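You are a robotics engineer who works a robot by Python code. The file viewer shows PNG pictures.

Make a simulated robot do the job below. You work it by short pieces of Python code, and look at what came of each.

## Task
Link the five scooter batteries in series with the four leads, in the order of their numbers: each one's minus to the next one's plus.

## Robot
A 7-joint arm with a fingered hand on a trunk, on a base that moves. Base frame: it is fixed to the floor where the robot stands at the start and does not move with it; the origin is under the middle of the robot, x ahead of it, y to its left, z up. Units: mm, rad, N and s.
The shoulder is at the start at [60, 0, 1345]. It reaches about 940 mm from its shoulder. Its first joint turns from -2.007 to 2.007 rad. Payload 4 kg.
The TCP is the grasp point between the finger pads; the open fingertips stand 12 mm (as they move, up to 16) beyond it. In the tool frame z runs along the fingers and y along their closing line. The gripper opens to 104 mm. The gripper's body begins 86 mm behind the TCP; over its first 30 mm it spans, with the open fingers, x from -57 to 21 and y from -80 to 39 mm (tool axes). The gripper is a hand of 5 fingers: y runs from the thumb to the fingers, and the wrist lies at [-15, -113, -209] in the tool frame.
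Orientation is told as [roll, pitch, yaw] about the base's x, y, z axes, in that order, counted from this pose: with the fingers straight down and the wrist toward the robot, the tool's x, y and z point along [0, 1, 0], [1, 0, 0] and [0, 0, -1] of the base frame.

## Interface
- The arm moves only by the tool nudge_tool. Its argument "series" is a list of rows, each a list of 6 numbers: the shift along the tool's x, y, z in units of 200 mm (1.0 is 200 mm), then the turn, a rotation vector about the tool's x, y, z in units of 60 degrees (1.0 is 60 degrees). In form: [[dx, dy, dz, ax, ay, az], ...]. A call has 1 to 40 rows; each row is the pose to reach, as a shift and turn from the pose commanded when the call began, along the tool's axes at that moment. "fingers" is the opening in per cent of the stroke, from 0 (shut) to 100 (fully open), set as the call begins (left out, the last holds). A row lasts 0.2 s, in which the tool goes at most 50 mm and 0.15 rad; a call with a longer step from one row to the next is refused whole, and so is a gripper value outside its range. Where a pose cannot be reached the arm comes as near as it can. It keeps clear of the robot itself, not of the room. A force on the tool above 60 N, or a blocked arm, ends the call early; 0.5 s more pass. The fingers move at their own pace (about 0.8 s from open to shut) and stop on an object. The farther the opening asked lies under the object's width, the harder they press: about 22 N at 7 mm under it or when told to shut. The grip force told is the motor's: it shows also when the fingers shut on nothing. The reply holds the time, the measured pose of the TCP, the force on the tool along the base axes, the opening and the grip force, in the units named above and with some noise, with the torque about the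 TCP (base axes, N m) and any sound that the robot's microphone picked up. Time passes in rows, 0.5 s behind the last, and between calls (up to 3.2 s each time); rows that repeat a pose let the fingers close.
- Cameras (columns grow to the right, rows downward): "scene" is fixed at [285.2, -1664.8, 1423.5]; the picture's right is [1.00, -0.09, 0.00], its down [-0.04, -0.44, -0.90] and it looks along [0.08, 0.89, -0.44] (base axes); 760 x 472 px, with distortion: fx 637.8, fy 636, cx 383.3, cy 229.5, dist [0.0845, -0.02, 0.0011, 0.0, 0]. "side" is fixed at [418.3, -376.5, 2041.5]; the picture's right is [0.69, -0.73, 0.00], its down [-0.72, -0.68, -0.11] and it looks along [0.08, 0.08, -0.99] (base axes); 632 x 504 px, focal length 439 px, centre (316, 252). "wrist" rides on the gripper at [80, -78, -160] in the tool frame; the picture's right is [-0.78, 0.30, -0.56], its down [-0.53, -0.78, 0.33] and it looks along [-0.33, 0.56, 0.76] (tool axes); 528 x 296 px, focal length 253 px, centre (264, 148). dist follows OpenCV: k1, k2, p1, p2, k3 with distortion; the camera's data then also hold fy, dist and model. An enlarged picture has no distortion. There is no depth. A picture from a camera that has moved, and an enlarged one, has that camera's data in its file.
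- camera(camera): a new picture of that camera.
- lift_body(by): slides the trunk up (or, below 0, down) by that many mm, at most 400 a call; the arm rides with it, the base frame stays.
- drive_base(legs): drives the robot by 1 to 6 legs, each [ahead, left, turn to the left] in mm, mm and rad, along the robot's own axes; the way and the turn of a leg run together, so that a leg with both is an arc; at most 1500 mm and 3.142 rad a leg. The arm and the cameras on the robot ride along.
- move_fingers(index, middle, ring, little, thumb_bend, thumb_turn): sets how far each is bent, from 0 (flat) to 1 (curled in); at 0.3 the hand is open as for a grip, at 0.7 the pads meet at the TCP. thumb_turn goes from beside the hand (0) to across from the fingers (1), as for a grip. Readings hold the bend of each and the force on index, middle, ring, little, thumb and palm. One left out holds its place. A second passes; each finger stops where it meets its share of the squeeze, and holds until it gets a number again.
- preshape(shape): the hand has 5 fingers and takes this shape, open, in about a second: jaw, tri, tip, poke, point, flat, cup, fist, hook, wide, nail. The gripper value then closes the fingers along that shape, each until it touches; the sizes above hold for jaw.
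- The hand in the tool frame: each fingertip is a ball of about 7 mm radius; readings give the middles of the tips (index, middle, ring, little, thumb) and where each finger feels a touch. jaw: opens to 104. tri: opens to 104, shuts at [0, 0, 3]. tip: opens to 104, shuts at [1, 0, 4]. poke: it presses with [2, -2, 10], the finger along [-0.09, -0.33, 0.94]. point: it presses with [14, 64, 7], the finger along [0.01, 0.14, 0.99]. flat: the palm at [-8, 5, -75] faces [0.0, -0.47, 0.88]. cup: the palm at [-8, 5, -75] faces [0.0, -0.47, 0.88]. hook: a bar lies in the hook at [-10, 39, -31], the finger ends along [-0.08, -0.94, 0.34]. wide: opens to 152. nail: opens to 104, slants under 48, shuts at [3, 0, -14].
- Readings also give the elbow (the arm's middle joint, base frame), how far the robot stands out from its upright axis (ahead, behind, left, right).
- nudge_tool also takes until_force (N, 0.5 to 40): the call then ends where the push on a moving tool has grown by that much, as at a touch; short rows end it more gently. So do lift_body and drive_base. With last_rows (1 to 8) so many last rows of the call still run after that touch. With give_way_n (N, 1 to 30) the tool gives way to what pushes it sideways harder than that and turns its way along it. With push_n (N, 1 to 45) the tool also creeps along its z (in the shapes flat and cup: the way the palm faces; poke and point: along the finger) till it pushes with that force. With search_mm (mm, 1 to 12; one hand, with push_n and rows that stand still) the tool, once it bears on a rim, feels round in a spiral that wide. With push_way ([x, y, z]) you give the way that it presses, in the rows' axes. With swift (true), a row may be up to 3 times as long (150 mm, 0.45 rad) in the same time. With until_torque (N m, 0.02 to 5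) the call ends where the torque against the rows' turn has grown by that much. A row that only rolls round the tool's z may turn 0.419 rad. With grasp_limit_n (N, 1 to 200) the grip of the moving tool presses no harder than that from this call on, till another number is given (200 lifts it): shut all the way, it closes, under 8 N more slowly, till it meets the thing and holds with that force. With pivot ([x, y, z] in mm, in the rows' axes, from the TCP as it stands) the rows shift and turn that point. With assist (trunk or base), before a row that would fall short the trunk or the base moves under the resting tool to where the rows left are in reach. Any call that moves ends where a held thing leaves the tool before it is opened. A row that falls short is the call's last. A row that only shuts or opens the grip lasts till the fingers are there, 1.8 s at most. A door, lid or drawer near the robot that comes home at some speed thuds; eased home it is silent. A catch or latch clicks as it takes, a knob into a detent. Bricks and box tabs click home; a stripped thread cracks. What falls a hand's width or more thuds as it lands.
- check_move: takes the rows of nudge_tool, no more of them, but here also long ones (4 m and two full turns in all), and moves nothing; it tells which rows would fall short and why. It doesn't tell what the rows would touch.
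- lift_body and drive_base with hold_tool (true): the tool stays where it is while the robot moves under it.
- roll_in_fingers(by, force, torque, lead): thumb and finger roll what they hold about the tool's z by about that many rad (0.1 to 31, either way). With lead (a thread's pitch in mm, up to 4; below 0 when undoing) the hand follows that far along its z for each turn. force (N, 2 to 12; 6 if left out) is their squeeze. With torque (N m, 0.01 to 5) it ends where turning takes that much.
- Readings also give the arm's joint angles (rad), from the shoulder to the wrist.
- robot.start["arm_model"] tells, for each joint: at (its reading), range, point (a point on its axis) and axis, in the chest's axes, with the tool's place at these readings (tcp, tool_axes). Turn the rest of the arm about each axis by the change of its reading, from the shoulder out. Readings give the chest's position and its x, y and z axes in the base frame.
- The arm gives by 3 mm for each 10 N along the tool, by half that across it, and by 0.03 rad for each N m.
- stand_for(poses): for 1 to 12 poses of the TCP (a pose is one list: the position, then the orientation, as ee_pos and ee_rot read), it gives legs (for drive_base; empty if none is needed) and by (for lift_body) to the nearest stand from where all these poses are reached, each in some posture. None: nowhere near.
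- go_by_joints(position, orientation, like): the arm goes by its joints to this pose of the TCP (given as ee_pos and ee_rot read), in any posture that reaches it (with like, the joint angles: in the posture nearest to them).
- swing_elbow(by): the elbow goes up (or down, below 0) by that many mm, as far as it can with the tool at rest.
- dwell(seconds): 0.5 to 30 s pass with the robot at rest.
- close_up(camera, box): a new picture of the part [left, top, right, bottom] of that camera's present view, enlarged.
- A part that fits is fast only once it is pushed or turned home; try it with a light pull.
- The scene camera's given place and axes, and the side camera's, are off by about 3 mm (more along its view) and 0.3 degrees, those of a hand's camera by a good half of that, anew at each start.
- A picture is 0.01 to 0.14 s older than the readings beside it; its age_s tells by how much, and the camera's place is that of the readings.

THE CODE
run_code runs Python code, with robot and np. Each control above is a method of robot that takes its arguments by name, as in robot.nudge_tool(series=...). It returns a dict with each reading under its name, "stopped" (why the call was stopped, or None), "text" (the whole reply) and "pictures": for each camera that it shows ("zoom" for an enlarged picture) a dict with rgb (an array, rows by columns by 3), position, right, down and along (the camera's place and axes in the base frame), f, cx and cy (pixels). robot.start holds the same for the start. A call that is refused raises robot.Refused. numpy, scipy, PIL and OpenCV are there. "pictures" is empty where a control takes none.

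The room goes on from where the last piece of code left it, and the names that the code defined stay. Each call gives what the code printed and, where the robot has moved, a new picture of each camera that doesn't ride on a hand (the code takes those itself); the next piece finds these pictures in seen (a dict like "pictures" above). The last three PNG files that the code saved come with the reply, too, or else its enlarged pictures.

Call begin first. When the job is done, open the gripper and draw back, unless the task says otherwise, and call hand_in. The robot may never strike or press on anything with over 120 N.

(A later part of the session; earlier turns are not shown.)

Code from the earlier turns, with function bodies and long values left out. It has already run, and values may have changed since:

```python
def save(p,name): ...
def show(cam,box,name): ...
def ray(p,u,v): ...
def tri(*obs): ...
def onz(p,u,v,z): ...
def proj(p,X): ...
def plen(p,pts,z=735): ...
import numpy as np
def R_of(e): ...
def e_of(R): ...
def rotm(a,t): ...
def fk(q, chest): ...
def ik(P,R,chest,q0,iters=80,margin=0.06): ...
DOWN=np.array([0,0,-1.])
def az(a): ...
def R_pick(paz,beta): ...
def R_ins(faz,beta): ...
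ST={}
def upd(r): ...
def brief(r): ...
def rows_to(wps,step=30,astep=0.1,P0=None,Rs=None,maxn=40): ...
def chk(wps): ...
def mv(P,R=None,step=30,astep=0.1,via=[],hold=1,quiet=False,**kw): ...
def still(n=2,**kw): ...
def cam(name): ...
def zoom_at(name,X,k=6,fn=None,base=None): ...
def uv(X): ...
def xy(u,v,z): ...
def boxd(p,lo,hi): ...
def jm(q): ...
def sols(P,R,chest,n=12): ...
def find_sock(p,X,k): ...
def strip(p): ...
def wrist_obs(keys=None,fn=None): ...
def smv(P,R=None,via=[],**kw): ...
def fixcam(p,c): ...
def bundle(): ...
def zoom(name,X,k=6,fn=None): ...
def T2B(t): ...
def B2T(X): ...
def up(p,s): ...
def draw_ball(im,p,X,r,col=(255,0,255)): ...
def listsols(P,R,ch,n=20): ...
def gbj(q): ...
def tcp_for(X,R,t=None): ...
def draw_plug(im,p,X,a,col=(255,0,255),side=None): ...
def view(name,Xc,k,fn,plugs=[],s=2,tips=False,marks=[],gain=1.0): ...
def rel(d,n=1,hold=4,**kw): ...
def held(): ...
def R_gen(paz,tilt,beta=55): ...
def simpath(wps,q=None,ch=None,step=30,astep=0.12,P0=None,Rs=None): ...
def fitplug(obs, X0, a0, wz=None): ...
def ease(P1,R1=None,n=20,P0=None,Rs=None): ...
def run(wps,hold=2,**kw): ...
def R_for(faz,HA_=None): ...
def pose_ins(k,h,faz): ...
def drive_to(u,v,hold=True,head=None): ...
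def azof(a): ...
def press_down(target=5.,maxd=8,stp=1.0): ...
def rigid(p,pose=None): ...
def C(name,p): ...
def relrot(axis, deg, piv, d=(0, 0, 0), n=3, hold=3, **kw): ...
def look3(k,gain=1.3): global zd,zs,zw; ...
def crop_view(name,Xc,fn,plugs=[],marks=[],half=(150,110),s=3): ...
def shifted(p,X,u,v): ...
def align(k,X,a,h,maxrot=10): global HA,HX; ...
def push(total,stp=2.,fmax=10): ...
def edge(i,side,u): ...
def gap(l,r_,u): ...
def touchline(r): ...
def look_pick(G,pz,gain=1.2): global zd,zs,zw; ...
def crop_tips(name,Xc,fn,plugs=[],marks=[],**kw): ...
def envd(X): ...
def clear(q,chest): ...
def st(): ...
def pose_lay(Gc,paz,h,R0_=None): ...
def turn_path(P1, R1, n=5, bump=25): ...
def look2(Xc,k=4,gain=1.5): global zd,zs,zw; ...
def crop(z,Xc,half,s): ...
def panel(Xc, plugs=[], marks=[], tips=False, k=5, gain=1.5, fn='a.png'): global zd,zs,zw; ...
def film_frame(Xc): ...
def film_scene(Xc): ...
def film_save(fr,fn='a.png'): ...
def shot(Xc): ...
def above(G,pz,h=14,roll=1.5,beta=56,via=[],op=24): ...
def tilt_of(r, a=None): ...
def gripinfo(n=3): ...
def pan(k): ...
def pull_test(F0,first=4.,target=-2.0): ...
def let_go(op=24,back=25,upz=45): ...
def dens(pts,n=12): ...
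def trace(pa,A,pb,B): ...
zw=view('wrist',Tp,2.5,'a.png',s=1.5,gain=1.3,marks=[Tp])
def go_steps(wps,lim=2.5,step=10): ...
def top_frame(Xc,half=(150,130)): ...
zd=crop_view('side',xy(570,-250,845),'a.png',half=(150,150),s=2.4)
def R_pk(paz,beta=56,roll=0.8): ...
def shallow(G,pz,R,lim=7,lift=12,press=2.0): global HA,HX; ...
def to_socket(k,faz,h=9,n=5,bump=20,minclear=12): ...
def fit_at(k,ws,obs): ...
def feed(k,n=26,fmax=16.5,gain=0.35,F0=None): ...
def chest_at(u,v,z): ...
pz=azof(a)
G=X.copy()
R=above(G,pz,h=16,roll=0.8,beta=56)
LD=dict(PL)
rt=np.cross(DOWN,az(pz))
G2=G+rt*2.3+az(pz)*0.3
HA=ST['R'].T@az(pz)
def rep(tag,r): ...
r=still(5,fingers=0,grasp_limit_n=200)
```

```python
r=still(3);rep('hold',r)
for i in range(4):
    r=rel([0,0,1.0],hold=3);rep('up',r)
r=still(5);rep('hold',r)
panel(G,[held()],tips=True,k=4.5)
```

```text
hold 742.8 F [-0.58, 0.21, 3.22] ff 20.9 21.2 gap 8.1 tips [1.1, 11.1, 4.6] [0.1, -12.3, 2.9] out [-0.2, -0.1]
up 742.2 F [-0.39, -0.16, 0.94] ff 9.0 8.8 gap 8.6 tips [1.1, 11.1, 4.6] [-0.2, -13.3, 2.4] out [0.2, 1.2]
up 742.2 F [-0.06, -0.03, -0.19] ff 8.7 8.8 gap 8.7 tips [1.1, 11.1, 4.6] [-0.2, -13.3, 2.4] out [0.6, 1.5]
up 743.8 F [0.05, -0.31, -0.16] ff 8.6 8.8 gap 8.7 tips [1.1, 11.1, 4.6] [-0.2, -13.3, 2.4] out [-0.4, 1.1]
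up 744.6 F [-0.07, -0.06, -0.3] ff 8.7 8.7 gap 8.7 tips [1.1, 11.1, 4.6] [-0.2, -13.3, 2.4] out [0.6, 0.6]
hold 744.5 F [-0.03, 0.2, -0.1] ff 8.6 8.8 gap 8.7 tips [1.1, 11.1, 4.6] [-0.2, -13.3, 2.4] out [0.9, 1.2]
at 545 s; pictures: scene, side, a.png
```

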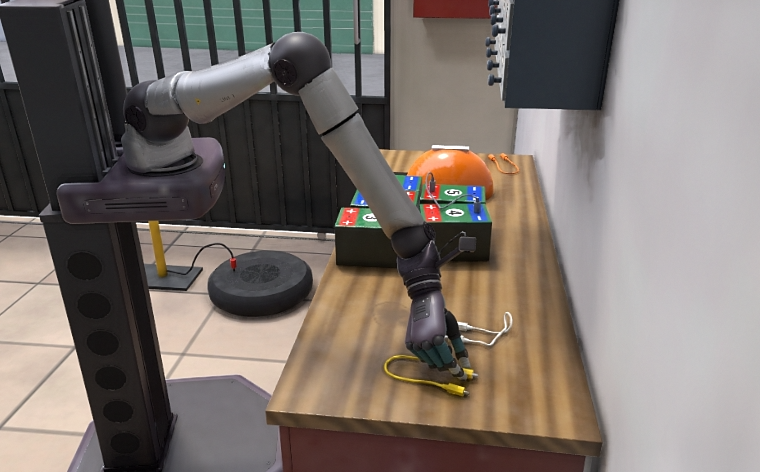

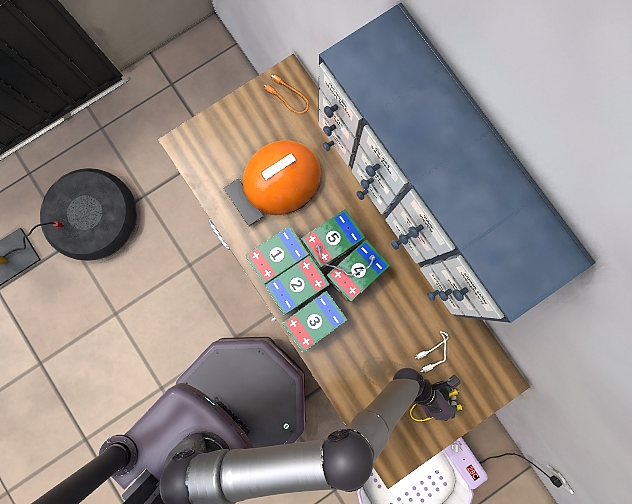

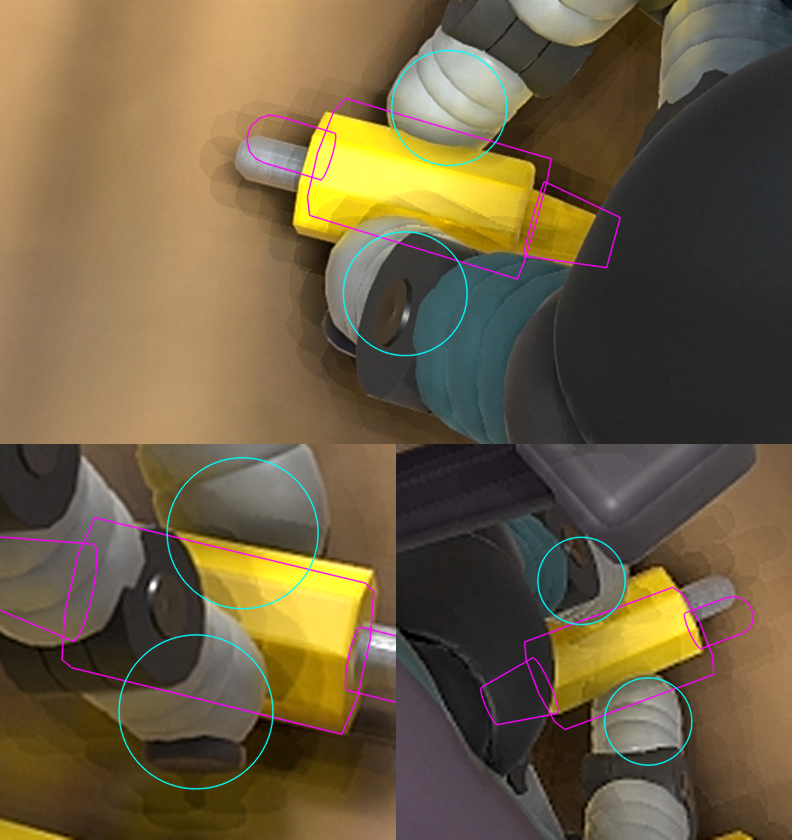

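```python
r=still(2,fingers=0,grasp_limit_n=6);rep('light',r)
HX=np.array([0.8,0,3.2])+np.array([-HA[2],0,HA[0]])*1.3
off=np.array([0.3,2.3,0])
A2=LD['y2'][0].copy();A2[2]=737.0+13.4;A2-=off
P1,R1=pose_lay(A2,-29-22,5)
r=smv(P1,R1,via=[(ST['P']+[0,0,20],ST['R']),(P1+[0,0,6],R1)],step=10,astep=0.08,hold=3);rep('over',r)
panel(A2,[held()],tips=True,k=4.5)
```

```text
light 744.5 F [0.12, 0.27, -0.19] ff 3.0 2.9 gap 9.1 tips [0.8, 12.0, 4.9] [1.5, -13.7, 3.6] out [0.5, 0.4]
pos [469.2, -875.0, 758.9] rot [0.597, 0.017, -2.463] F [0.02, -0.02, -0.39] gap 8.3 ff 3.5 stop None
   | touch: [[0.3, 7.3, 5.2], -, -, -, [-0.8, -8.2, 3.5]]
over 758.9 F [0.02, -0.02, -0.39] ff 3.0 3.0 gap 8.3 tips [0.8, 12.0, 4.9] [0.3, -13.9, 2.8] out [0.5, 1.2]
at 549 s; pictures: scene, side, a.png
```

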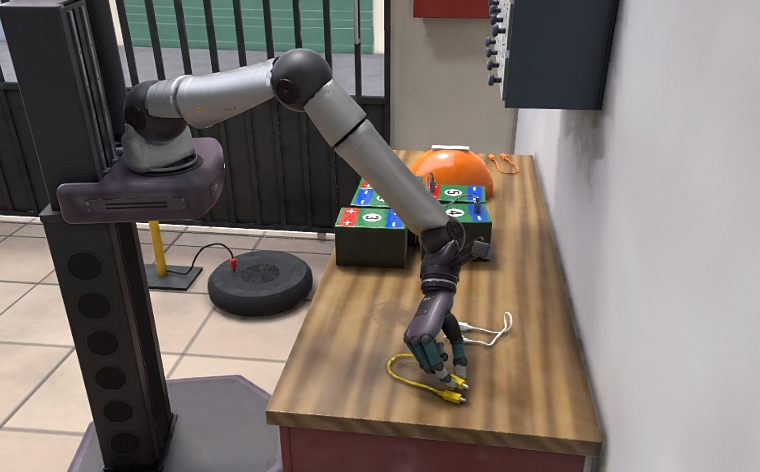

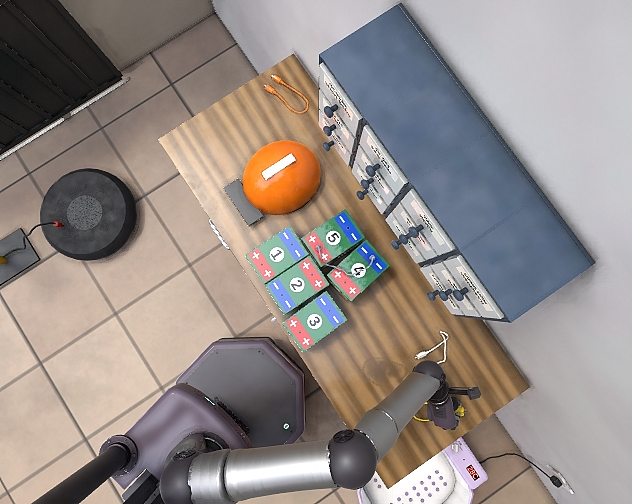

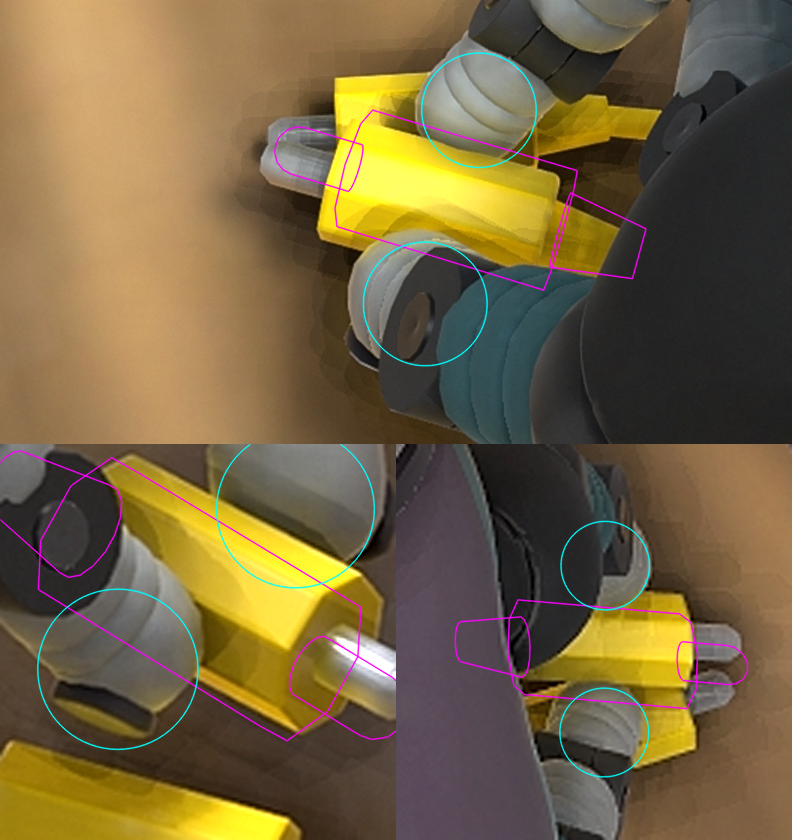

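```python
X2,a2=fitplug([(zw,268,138,22.5),(zw,610,117,-22)],A2-[0,0,13],az(-29),wz=737.0);print(X2,azof(a2))
X2d,a2d=fitplug([(zd,732,688,22.5),(zd,692,702,12.7)],A2-[0,0,13],az(-29),wz=738.0);print(X2d,azof(a2d))
X1d,a1d=fitplug([(zd,741,643,22.5),(zd,692,641,12.7)],held()[0],held()[1],wz=held()[0][2]+1);print(X1d,azof(a1d),held())
zq=view('scene',X2+[0,0,8],6,'b.png',s=1.3,plugs=[(X2+[0,2,1],a2)])
```

```text
res [ 0.5 -0.  -0.5  0.1]
[ 462.31 -892.88  737.12] -29.58739056570466
res [ 1.4 -0.5 -1.4  0.5]
[ 463.32 -892.43  737.99] -28.060748545867995
res [ 1. -0. -1.  0.]
[ 472.82 -875.34  756.4 ] -48.20592731635055 (array([ 470.8 , -876.88,  755.4 ]), array([ 0.63, -0.78,  0.01]))
at 549 s; pictures: b.png
```

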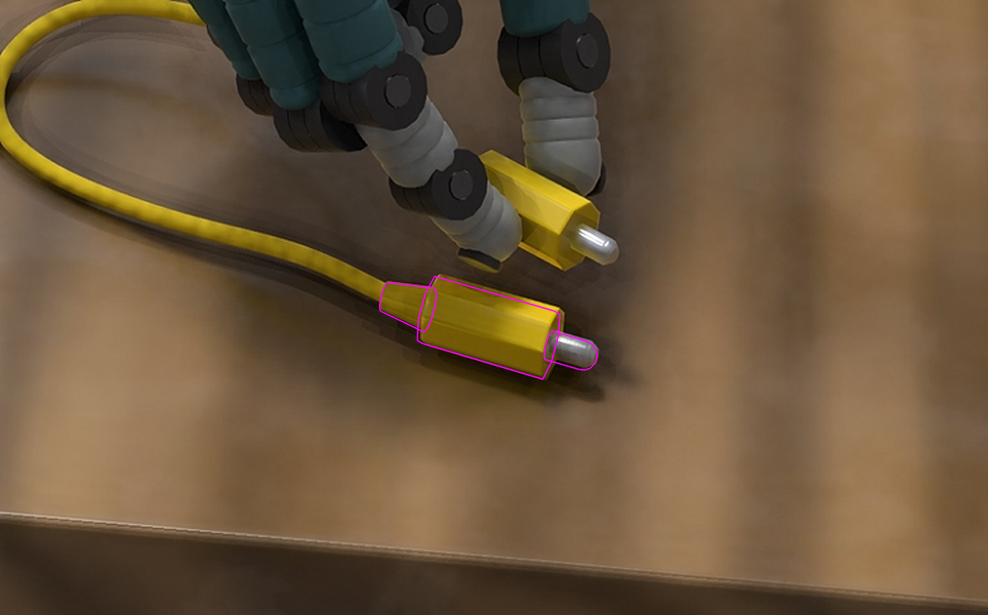

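```python
A2=LD['w2'][0].copy();A2[2]=737.0+13.4;A2-=np.array([2.0,1.5,0])
P1,R1=pose_lay(A2,0,5)
simpath([(P1,R1)])
r=smv(P1,R1,via=[(ST['P']+[0,5,10],ST['R']),(P1+[0,0,10],R1)],step=15,astep=0.1,hold=3);rep('over',r)
panel(A2,[held(),(LD['w2'][0],LD['w2'][1])],tips=True,k=4.5,gain=1.1)
```

```text
[ 494. -743.  759.] True [ 0.53  1.08  0.09  1.66  0.78 -0.55  0.4 ] cl 77
pos [494.4, -743.7, 760.2] rot [0.597, 0.015, -1.569] F [0.2, -0.13, -0.28] gap 8.3 ff 2.8 stop None
   | touch: [[0.3, 7.3, 5.0], -, -, -, [0.1, -8.3, 3.7]]
over 760.2 F [0.2, -0.13, -0.28] ff 2.9 3.0 gap 8.3 tips [0.8, 12.0, 4.9] [-0.3, -14.3, 2.3] out [0.4, 0.9]
at 552 s; pictures: scene, side, a.png
```

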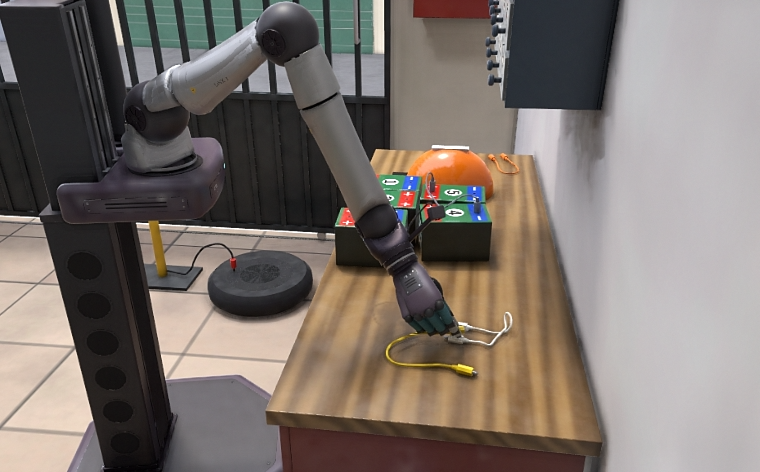

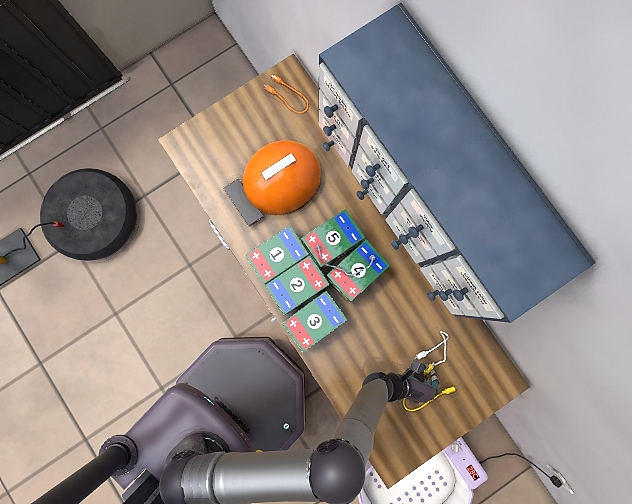

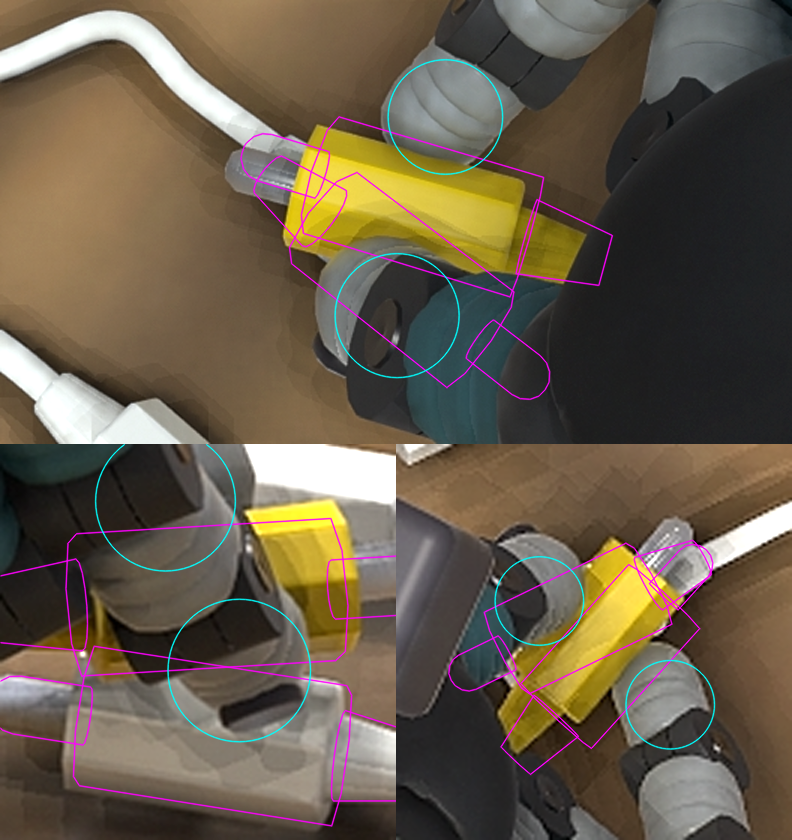

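```python
r=rel([1,-1.2,-3],hold=3);rep('dn',r)
for i in range(8):
    r=rel([0,0,-0.7],hold=3);rep('dn',r)
    if r['mean force'][2]>0.8:break
r=still(4,fingers=0,grasp_limit_n=2);rep('ease',r)
for i in range(3):
    r=rel([0,0,-0.7],hold=3);rep('slide',r)
    if r['mean force'][2]>6:break
panel(A2,[held()],tips=True,k=4.5,gain=1.1)
```

```text
dn 758.1 F [0.14, 0.2, 1.36] ff 3.3 3.3 gap 8.3 tips [0.8, 12.0, 4.9] [-0.3, -14.3, 2.3] out [0.7, 1.1]
dn 757.2 F [-0.31, 0.33, 2.94] ff 5.6 5.7 gap 10.5 tips [0.7, 10.5, 4.5] [1.2, -12.6, 3.0] out [-0.6, 0.8]
ease 757.5 F [0.12, -0.12, 2.6] ff 2.8 2.9 gap 7.9 tips [0.7, 10.5, 4.5] [0.7, -13.6, 3.0] out [0.6, 1.2]
slide 756.2 F [0.79, -0.42, 3.86] ff 3.0 3.1 gap 10.4 tips [1.3, 11.9, 3.9] [0.7, -13.6, 3.0] out [1.6, 1.7]
slide 756.2 F [0.25, -0.24, 3.84] ff 3.1 3.2 gap 10.5 tips [1.3, 11.9, 3.9] [0.7, -13.6, 3.0] out [1.4, 1.5]
slide 753.5 F [0.71, -0.17, 2.82] ff 2.3 2.6 gap 10.6 tips [1.3, 11.9, 3.9] [0.2, -13.9, 2.5] out [0.1, -0.1]
at 559 s; pictures: scene, side, a.png
```

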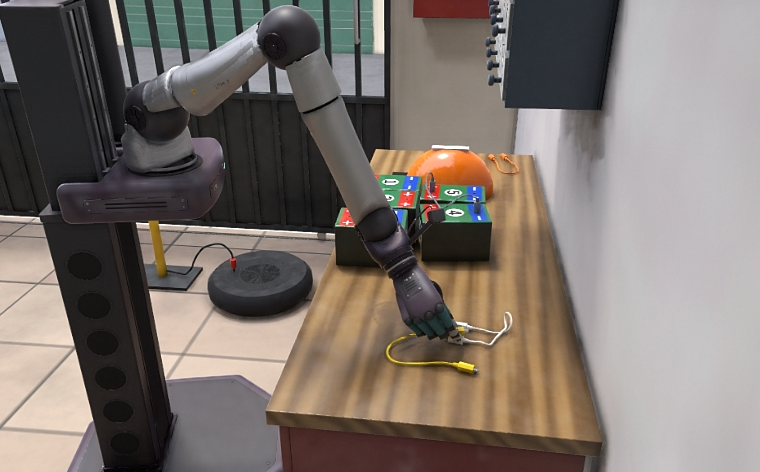

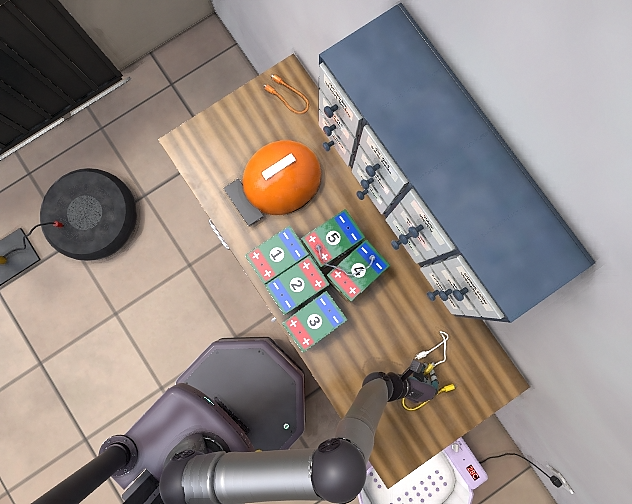

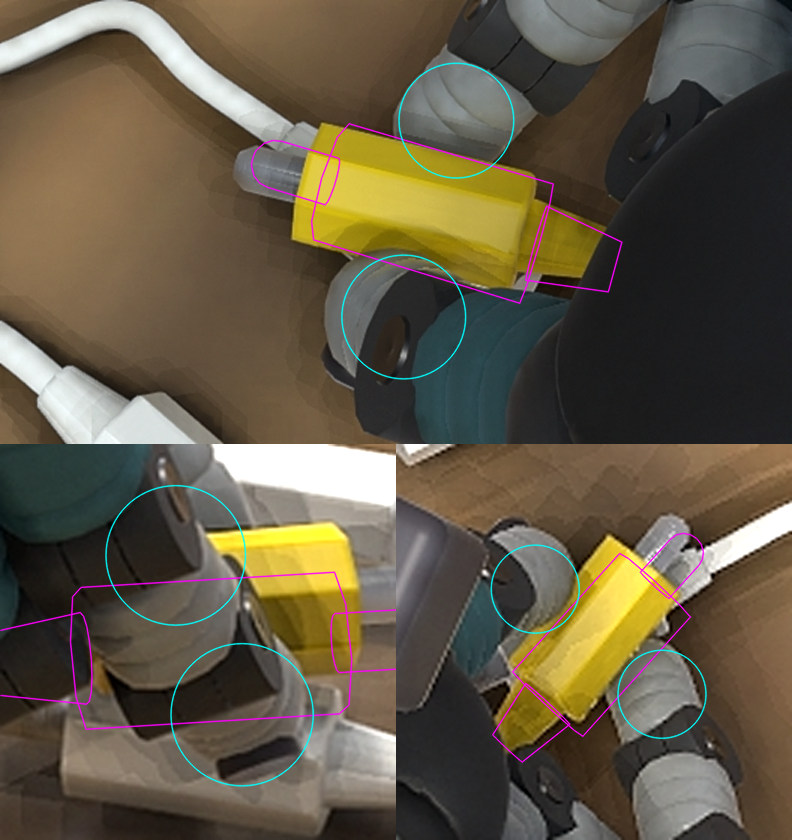

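```python
r=still(5,fingers=0,grasp_limit_n=200);rep('sq',r)
r=still(4,fingers=0,grasp_limit_n=200);rep('sq',r)
for i in range(3):
    r=rel([0,0,2.0],hold=3);rep('up',r)
r=still(4,fingers=0,grasp_limit_n=200);rep('resq',r)
HX=np.array([0.8,0,3.2])
panel(A2,[held()],tips=True,k=4.5,gain=1.1)
```

```text
sq 754.0 F [-0.18, 0.13, 1.1] ff 10.9 10.9 gap 8.5 tips [0.8, 10.4, 4.9] [-0.7, -13.2, 3.0] out [-0.2, -0.6]
sq 753.9 F [0.27, 0.17, 0.79] ff 10.4 10.4 gap 7.0 tips [2.2, 10.3, 4.1] [-0.1, -13.8, 2.3] out [0.8, 0.7]
up 755.5 F [0.09, 0.32, -0.15] ff 10.1 10.1 gap 6.7 tips [2.2, 10.3, 4.1] [-0.1, -13.8, 2.3] out [0.4, 0.9]
up 757.9 F [-0.22, -0.36, -0.36] ff 10.6 10.5 gap 8.1 tips [0.2, 11.4, 4.9] [1.1, -13.2, 3.7] out [-1.7, -0.6]
up 760.2 F [-0.33, -0.11, -0.17] ff 10.5 10.4 gap 8.2 tips [0.2, 11.4, 4.9] [1.1, -13.2, 3.7] out [-1.2, -0.7]
resq 760.2 F [0.15, 0.07, -0.03] ff 10.7 10.4 gap 8.1 tips [0.2, 11.4, 4.9] [1.1, -13.2, 3.7] out [-1.2, -1.0]
at 565 s; pictures: scene, side, a.png
```

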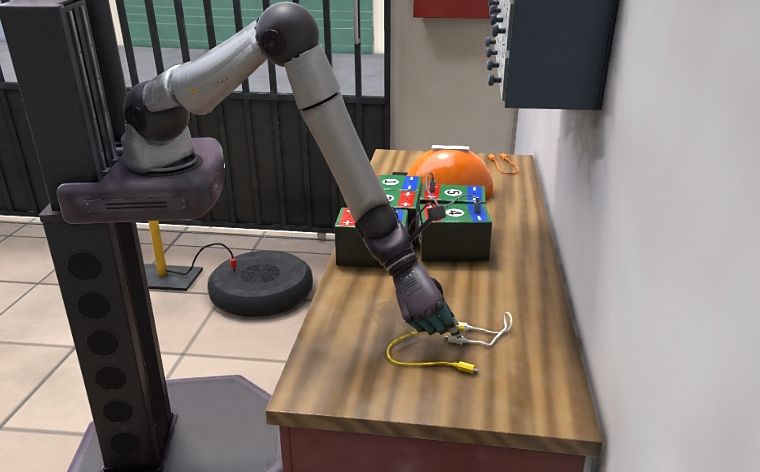

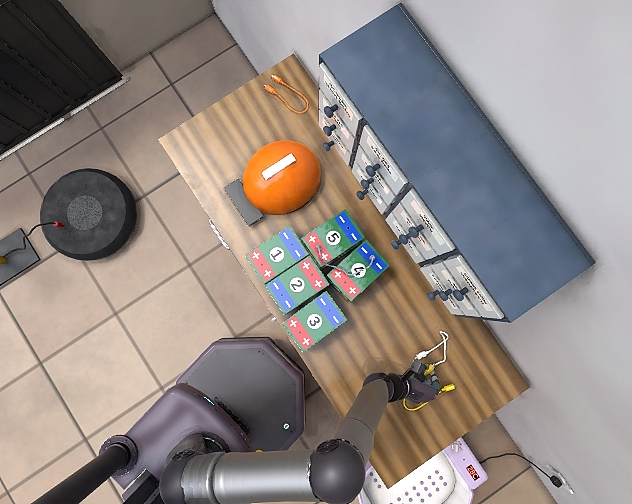

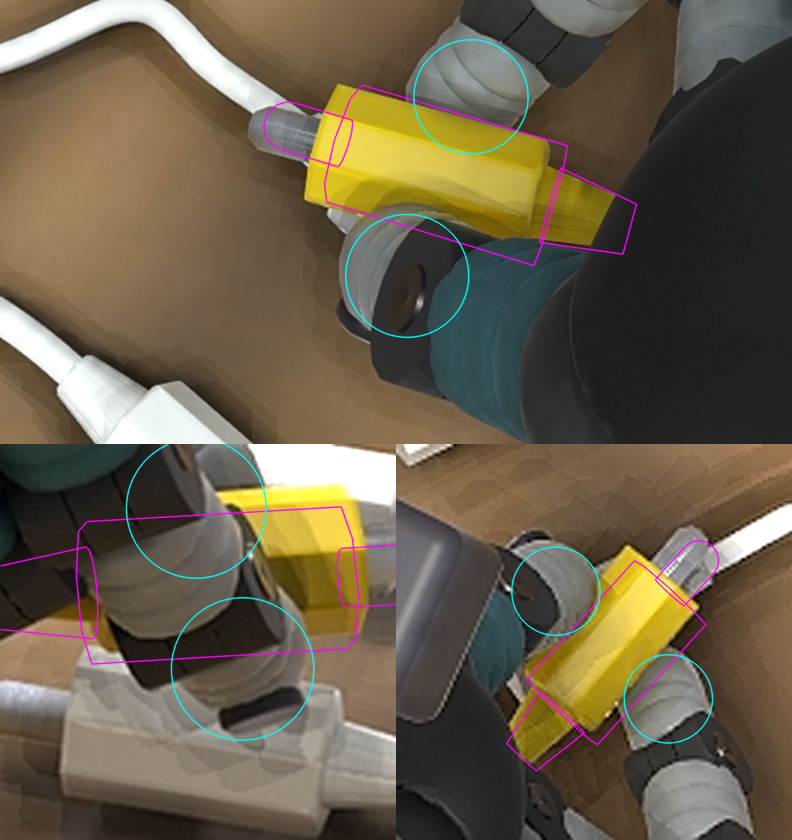

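```python
r=still(2,fingers=0,grasp_limit_n=6)
Gt=np.array([470,-790,737.0]);pz=-15
P1,R1=pose_lay(Gt,pz,5)
r=smv(P1,R1,via=[(P1+[0,0,22],R1)],step=15,astep=0.1,hold=3);rep('over',r)
def to_touch(th=0.7,stp=0.8,n=12,verbose=False):
    for i in range(n):
        r=rel([0,0,-stp],hold=3)
        if verbose: rep('dn',r)
        if r['mean force'][2]>th:break
    return r
r=to_touch(verbose=True)
r=still(4,fingers=17);rep('open',r)
panel(Gt,[held()],tips=True,k=4.5,gain=1.1)
```

```text
pos [467.8, -788.5, 742.8] rot [0.596, 0.013, -1.831] F [-0.22, -0.23, -0.23] gap 9.7 ff 3.1 stop None
   | touch: [[1.1, 7.6, 4.6], -, -, -, [1.1, -7.7, 3.3]]
over 742.8 F [-0.22, -0.23, -0.23] ff 3.8 3.8 gap 9.7 tips [1.0, 11.6, 4.0] [0.0, -14.1, 3.4] out [0.4, -0.7]
dn 742.5 F [-0.01, -0.02, 0.37] ff 3.8 3.7 gap 9.7 tips [1.0, 11.6, 4.0] [0.0, -14.1, 3.4] out [-0.1, -1.4]
dn 741.6 F [-0.35, -0.21, 0.88] ff 4.7 4.7 gap 9.9 tips [1.0, 11.6, 4.0] [0.0, -14.1, 3.4] out [1.3, 1.8]
open 741.8 F [-0.15, -0.09, 1.1] ff 0.6 0.0 gap 18.6 tips [0.3, 15.5, 2.7] [0.8, -16.8, 2.9] out [[-4.5, 17.4, 10.9], None, None, None, None]
at 571 s; pictures: scene, side, a.png
```

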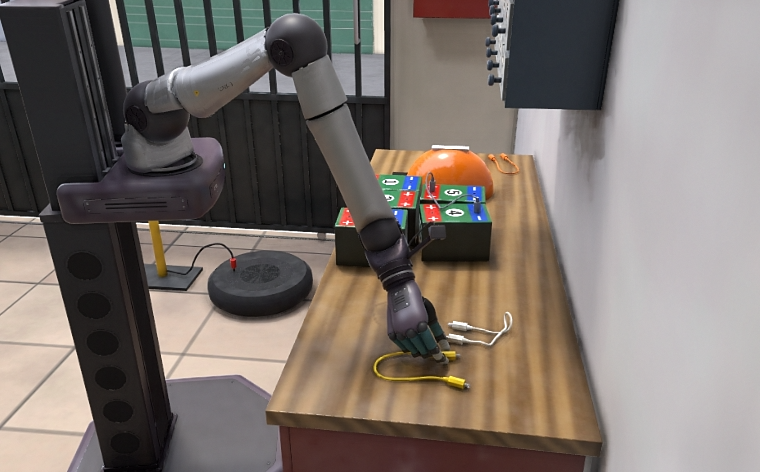

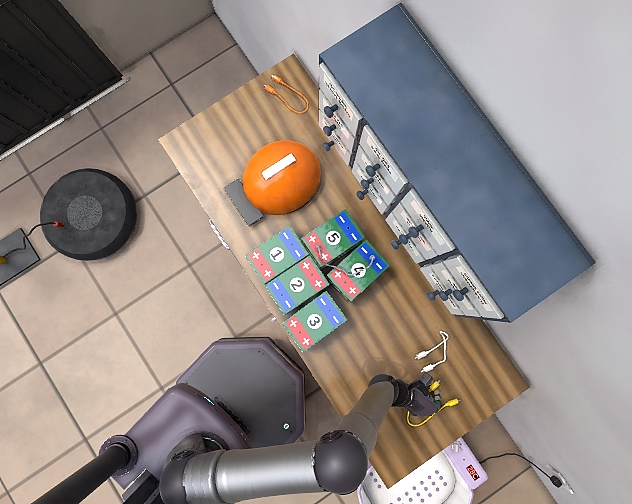

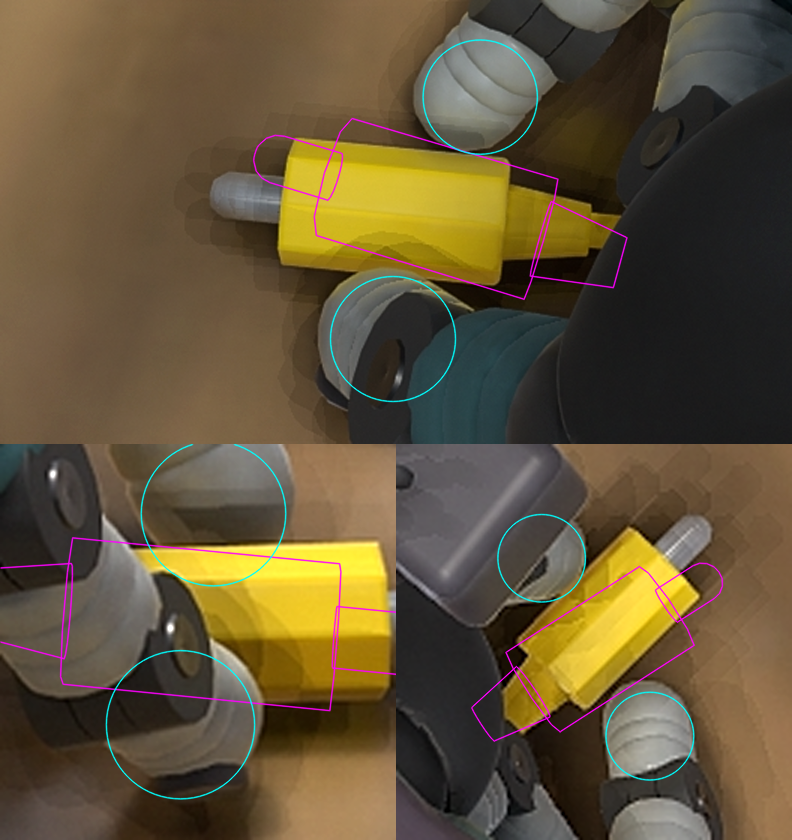

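```python
X1,a1=fitplug([(zw,211,194,22.5),(zw,590,230,-22)],Gt,az(-5),wz=737.0);print(X1,azof(a1))
pz=azof(a1);R=R_pk(pz,56,-2.0)
r=still(2,fingers=20)
r=smv(tcp_for(X1+[0,0,4],R),R,via=[(ST['P']+[0,0,3],ST['R'])],step=5,astep=0.06,hold=3);rep('at',r)
r=to_touch(verbose=True)
r=rel([0,0,-0.8],hold=3);rep('more',r)
HA=ST['R'].T@az(pz)
panel(X1,[held()],tips=True,k=4.5,gain=1.1)
```

```text
res [ 0.4  0.1 -0.4 -0. ]
[ 473.97 -790.29  737.1 ] -2.7389162469580244
pos [470.8, -789.8, 743.7] rot [0.593, -0.033, -1.619] F [0.31, 0.3, -0.28] gap 20.7 ff 0.1 stop None
at 743.7 F [0.31, 0.3, -0.28] ff 0.1 0.0 gap 20.7 tips [0.1, 18.2, 4.0] [1.2, -18.5, 2.8] out None
dn 742.5 F [-0.16, -0.05, 0.01] ff 0.1 0.1 gap 20.7 tips [0.1, 18.2, 4.0] [1.2, -18.5, 2.8] out None
dn 742.1 F [0.04, -0.39, 0.65] ff 0.0 1.2 gap 20.9 tips [0.1, 18.2, 4.0] [1.2, -18.5, 2.8] out [None, None, None, None, [-5.2, -20.0, 10.5]]
dn 743.6 F [0.48, -0.08, 2.4] ff 0.0 3.9 gap 18.8 tips [0.1, 18.2, 4.0] [0.8, -18.3, 3.7] out [None, None, None, None, [-5.3, -20.3, 12.6]]
more 743.5 F [-0.04, 0.37, 4.9] ff 0.0 4.6 gap 22.1 tips [0.1, 18.2, 4.0] [-0.1, -17.3, 3.6] out [None, None, None, None, [-5.1, -19.9, 10.3]]
at 578 s; pictures: scene, side, a.png
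```

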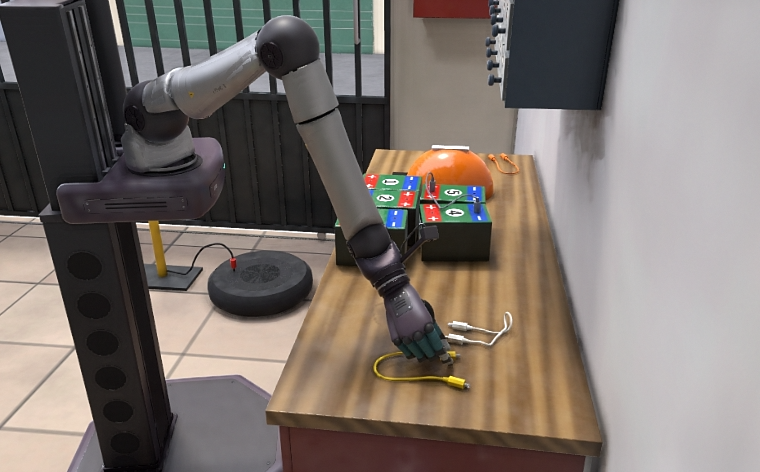

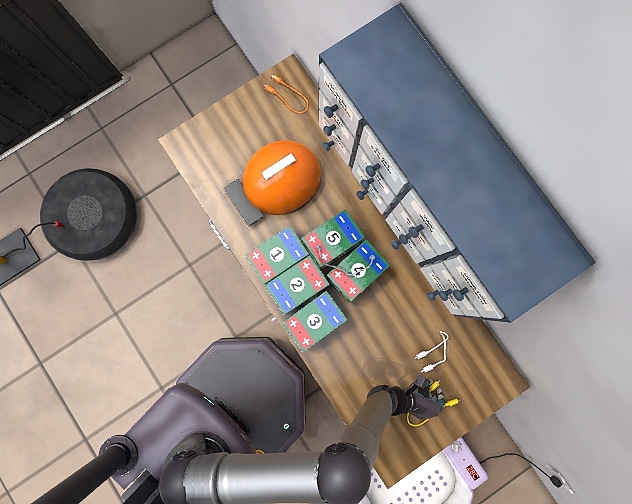

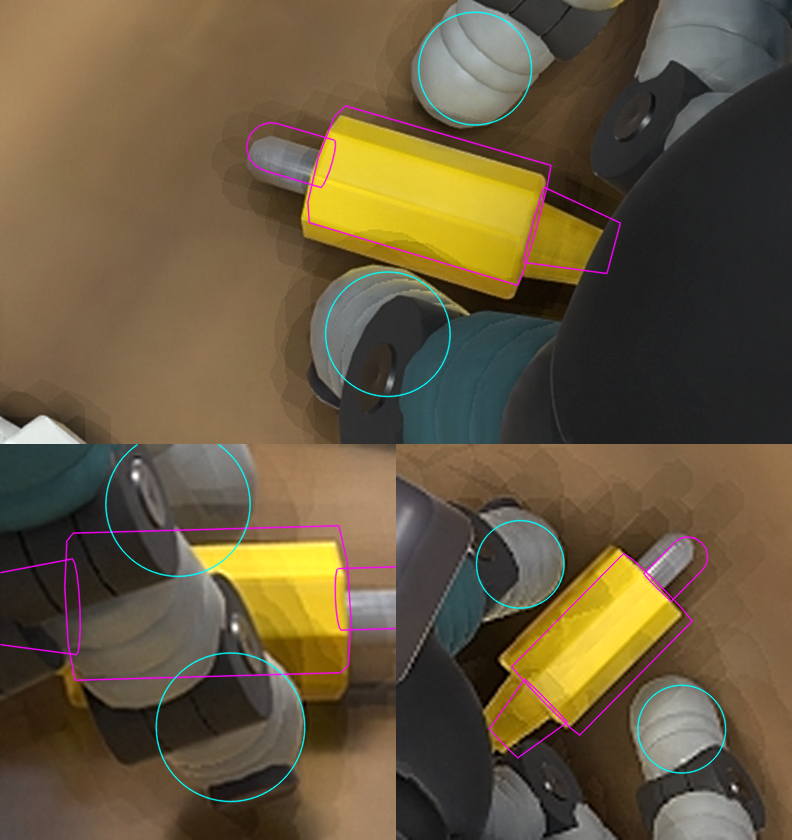

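```python
def outavg(n=4):
    O=[];f=[]
    for i in range(n):
        r=still(1);o=tilt_of(r)
        if o is not None and isinstance(o[0],float): O.append(o)
        f.append(r['finger forces'][0])
    return np.round(np.mean(O,0),1) if O else None,round(float(np.mean(f)),1),r['finger_gap']
r=rel([0,0,1.6],hold=1)
r=relrot(az(pz),1.6*np.sign(np.cross(az(pz),ST['R'][:,1])@DOWN),[0,0,3],n=2,hold=3);rep('roll',r);print(r['ee_rot'])
r=to_touch(stp=0.5,verbose=True)
r=still(7,fingers=0,grasp_limit_n=7);rep('light',r)
r=rel([0,0,4],n=2,hold=3);rep('up',r)
r=still(4,fingers=0,grasp_limit_n=200);rep('sq',r);print(outavg())
r=still(2,fingers=0,grasp_limit_n=6)
HA=ST['R'].T@az(pz);HX=np.array([0.8,0,3.2])+np.array([-HA[2],0,HA[0]])*1.5
A2=LD['w2'][0].copy();A2[2]=737.0+14.3;A2-=np.array([1.0,2.7,0])
P1,R1=pose_lay(A2,5,4)
r=smv(P1,R1,via=[(ST['P']+[0,0,20],ST['R']),(P1+[0,0,6],R1)],step=15,astep=0.1,hold=3);rep('over',r)
panel(A2,[held(),(LD['w2'][0],LD['w2'][1])],tips=True,k=4.5,gain=1.1)
```

```text
roll 743.8 F [0.05, -0.39, 2.26] ff 0.0 1.6 gap 20.7 tips [0.1, 18.2, 4.0] [-0.5, -18.0, 2.9] out [None, None, None, None, [-6.4, -20.2, 10.8]]
[0.594, -0.003, -1.622]
dn 743.9 F [-0.07, -0.87, 2.11] ff 0.0 1.8 gap 19.5 tips [0.1, 18.2, 4.0] [0.0, -19.4, 3.0] out [None, None, None, None, [-5.8, -21.0, 11.3]]
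light 742.9 F [-0.27, 0.13, 1.19] ff 2.8 3.7 gap 9.1 tips [0.7, 11.7, 4.4] [0.7, -13.6, 3.1] out [0.8, 2.1]
up 745.0 F [0.04, -0.38, -0.1] ff 2.9 2.9 gap 9.0 tips [0.7, 11.7, 4.4] [0.7, -13.6, 3.1] out [0.8, 2.3]
sq 744.9 F [0.21, 0.04, -0.15] ff 8.1 8.3 gap 9.5 tips [0.9, 10.9, 4.1] [1.4, -13.6, 3.7] out [0.9, 1.1]
(array([1.6, 0.9]), 8.2, 9.5)
pos [495.9, -744.1, 760.2] rot [0.594, -0.005, -1.486] F [0.46, -0.06, 0.0] gap 9.8 ff 2.3 stop None
   | touch: [[0.2, 6.2, 5.1], -, -, -, [-0.2, -8.0, 5.1]]
over 760.2 F [0.46, -0.06, 0.0] ff 2.9 2.9 gap 9.8 tips [0.6, 11.5, 4.5] [1.6, -14.1, 2.6] out [0.7, 3.1]
at 590 s; pictures: scene, side, a.png
```

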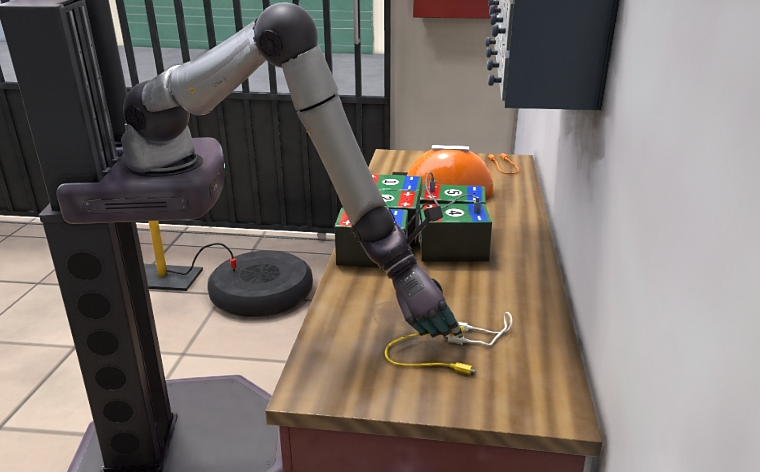

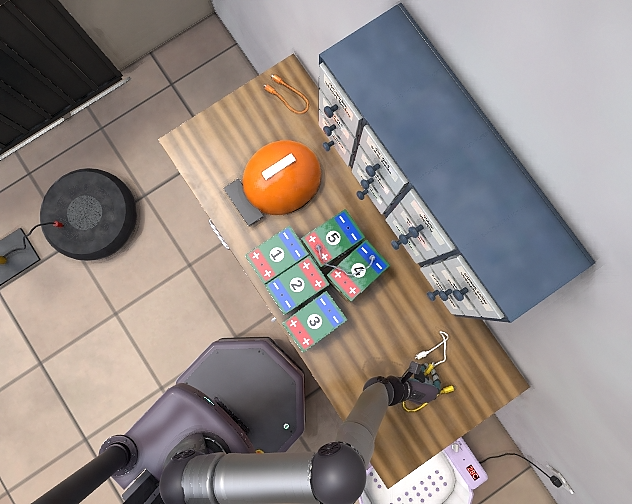

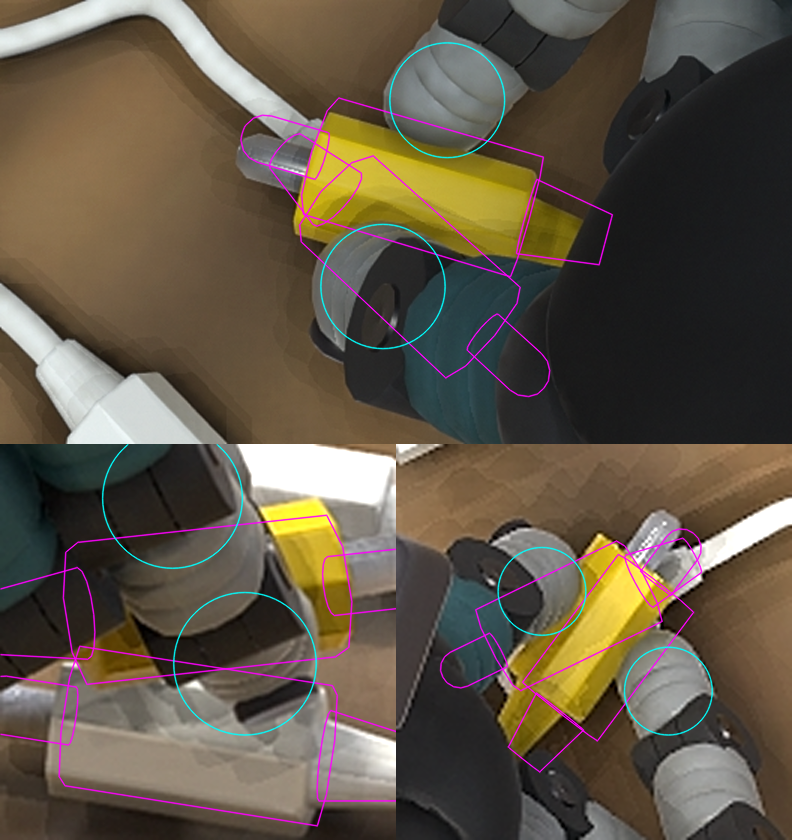

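```python
def seat(n=6,first=0.9,inc=0.5,up=2.0,goal=18.5):
    r=to_touch(th=0.6,stp=0.5);rep('contact',r)
    z=0.
    for i in range(n):
        r=still(2,fingers=0,grasp_limit_n=2)
        zt=-(first+inc*i)
        r=rel([0,0,zt-z],n=2,hold=4);z=zt;Fp=r['mean force'][2];zp=r['ee_pos'][2];fp=r['finger forces'][0]
        r=rel([0,0,up-z],n=2,hold=2);z=up
        r=still(6,fingers=0,grasp_limit_n=200);Fa=r['mean force'][2]
        o=outavg(3);print(i,'push %.1f'%zt,zp,'F',Fp,'ff',fp,'| air F',Fa,o)
        if o[1]>goal: return True
        if o[0] is None or np.mean(o[0])<-1.0: return False
    return False
ok=seat(4)
panel(A2,[held()],tips=True,k=4.5,gain=1.1)
```

```text
contact 757.8 F [0.4, 0.24, 1.07] ff 3.3 3.4 gap 9.7 tips [0.6, 11.5, 4.5] [1.6, -14.1, 2.6] out [0.7, 2.3]
0 push -0.9 757.4 F 1.66 ff 2.7 | air F -0.16 (array([1.2, 1.1]), 8.6, 9.9)
1 push -1.4 758.0 F 2.93 ff 2.5 | air F 0.26 (array([1.9, 0.9]), 8.8, 8.3)
2 push -1.9 758.1 F 4.86 ff 3.8 | air F 0.18 (array([1.3, 1.3]), 9.1, 7.2)
3 push -2.4 758.4 F 6.35 ff 4.0 | air F 0.58 (array([1.6, 2. ]), 8.5, 7.2)
at 617 s; pictures: scene, side, a.png
```

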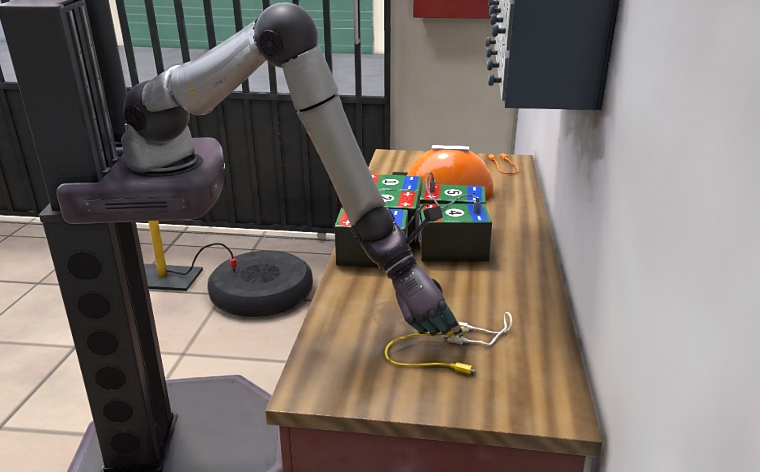

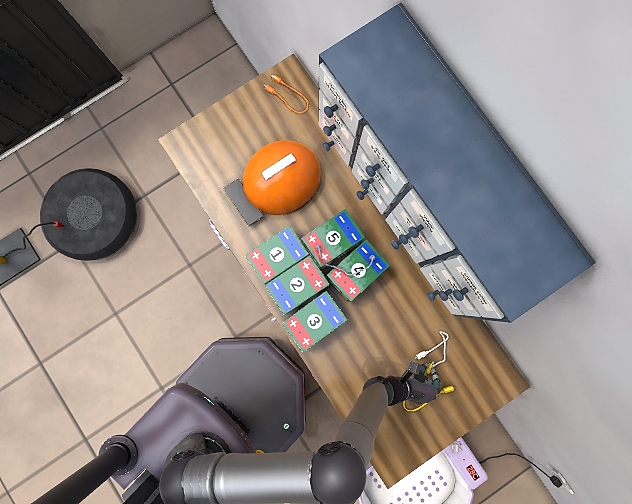

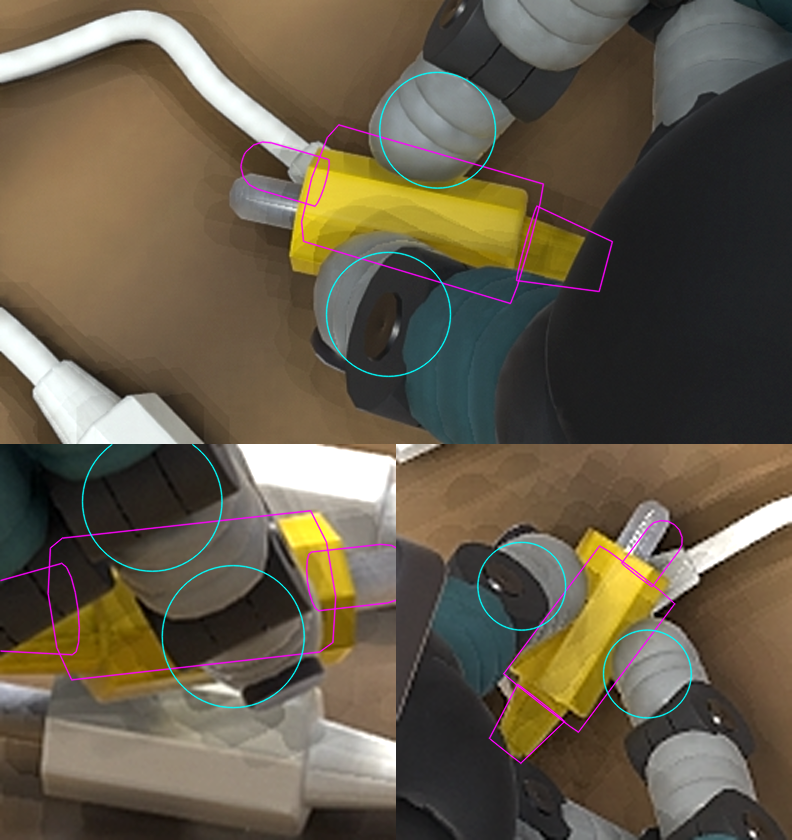

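```python
def tip_o(r):
    t=r['touch'];o=np.array([-HA[2],0,HA[0]])
    try: return round(float((np.array(t[0])+t[4])@o/2),1),round(float(np.linalg.norm(np.array(t[0])-t[4])),1)
    except Exception: return None
r=still(3,fingers=0,grasp_limit_n=1);rep('ease',r)
r=to_touch(th=0.6,stp=0.5);rep('contact',r)
Fm=0
for i in range(9):
    r=rel([0,0,-0.5],hold=3);F=r['mean force'][2];print(i,r['ee_pos'][2],F,r['finger forces'][0],r['finger forces'][4],r['finger_gap'],tip_o(r),tilt_of(r))
    if F>9 or (i>2 and F<Fm+0.2):break
    Fm=max(F,Fm)
panel(A2,[held()],tips=True,k=4.5,gain=1.1)
```

```text
ease 759.1 F [0.14, -0.08, 0.7] ff 2.6 2.4 gap 7.5 tips [1.2, 11.1, 4.4] [0.9, -13.6, 2.8] out [1.9, 1.6]
contact 758.8 F [0.16, -0.36, 1.27] ff 1.8 1.8 gap 9.2 tips [1.2, 11.1, 4.4] [0.9, -13.6, 2.8] out [1.4, 2.3]
0 758.8 2.03 1.7 1.9 9.3 (4.0, 13.9) [0.5, 2.8]
1 758.2 3.35 2.2 2.4 9.3 (4.7, 14.4) [1.3, 3.2]
2 758.9 3.71 2.3 2.7 9.3 (3.8, 14.5) [0.8, 2.0]
3 758.9 3.95 2.4 2.8 9.3 (4.7, 14.7) [1.7, 2.9]
4 758.8 5.34 2.8 3.5 9.3 (3.9, 15.0) [1.0, 1.4]
5 758.8 5.05 2.8 3.4 9.3 (4.3, 14.8) [1.3, 1.9]
at 625 s; pictures: scene, side, a.png
```

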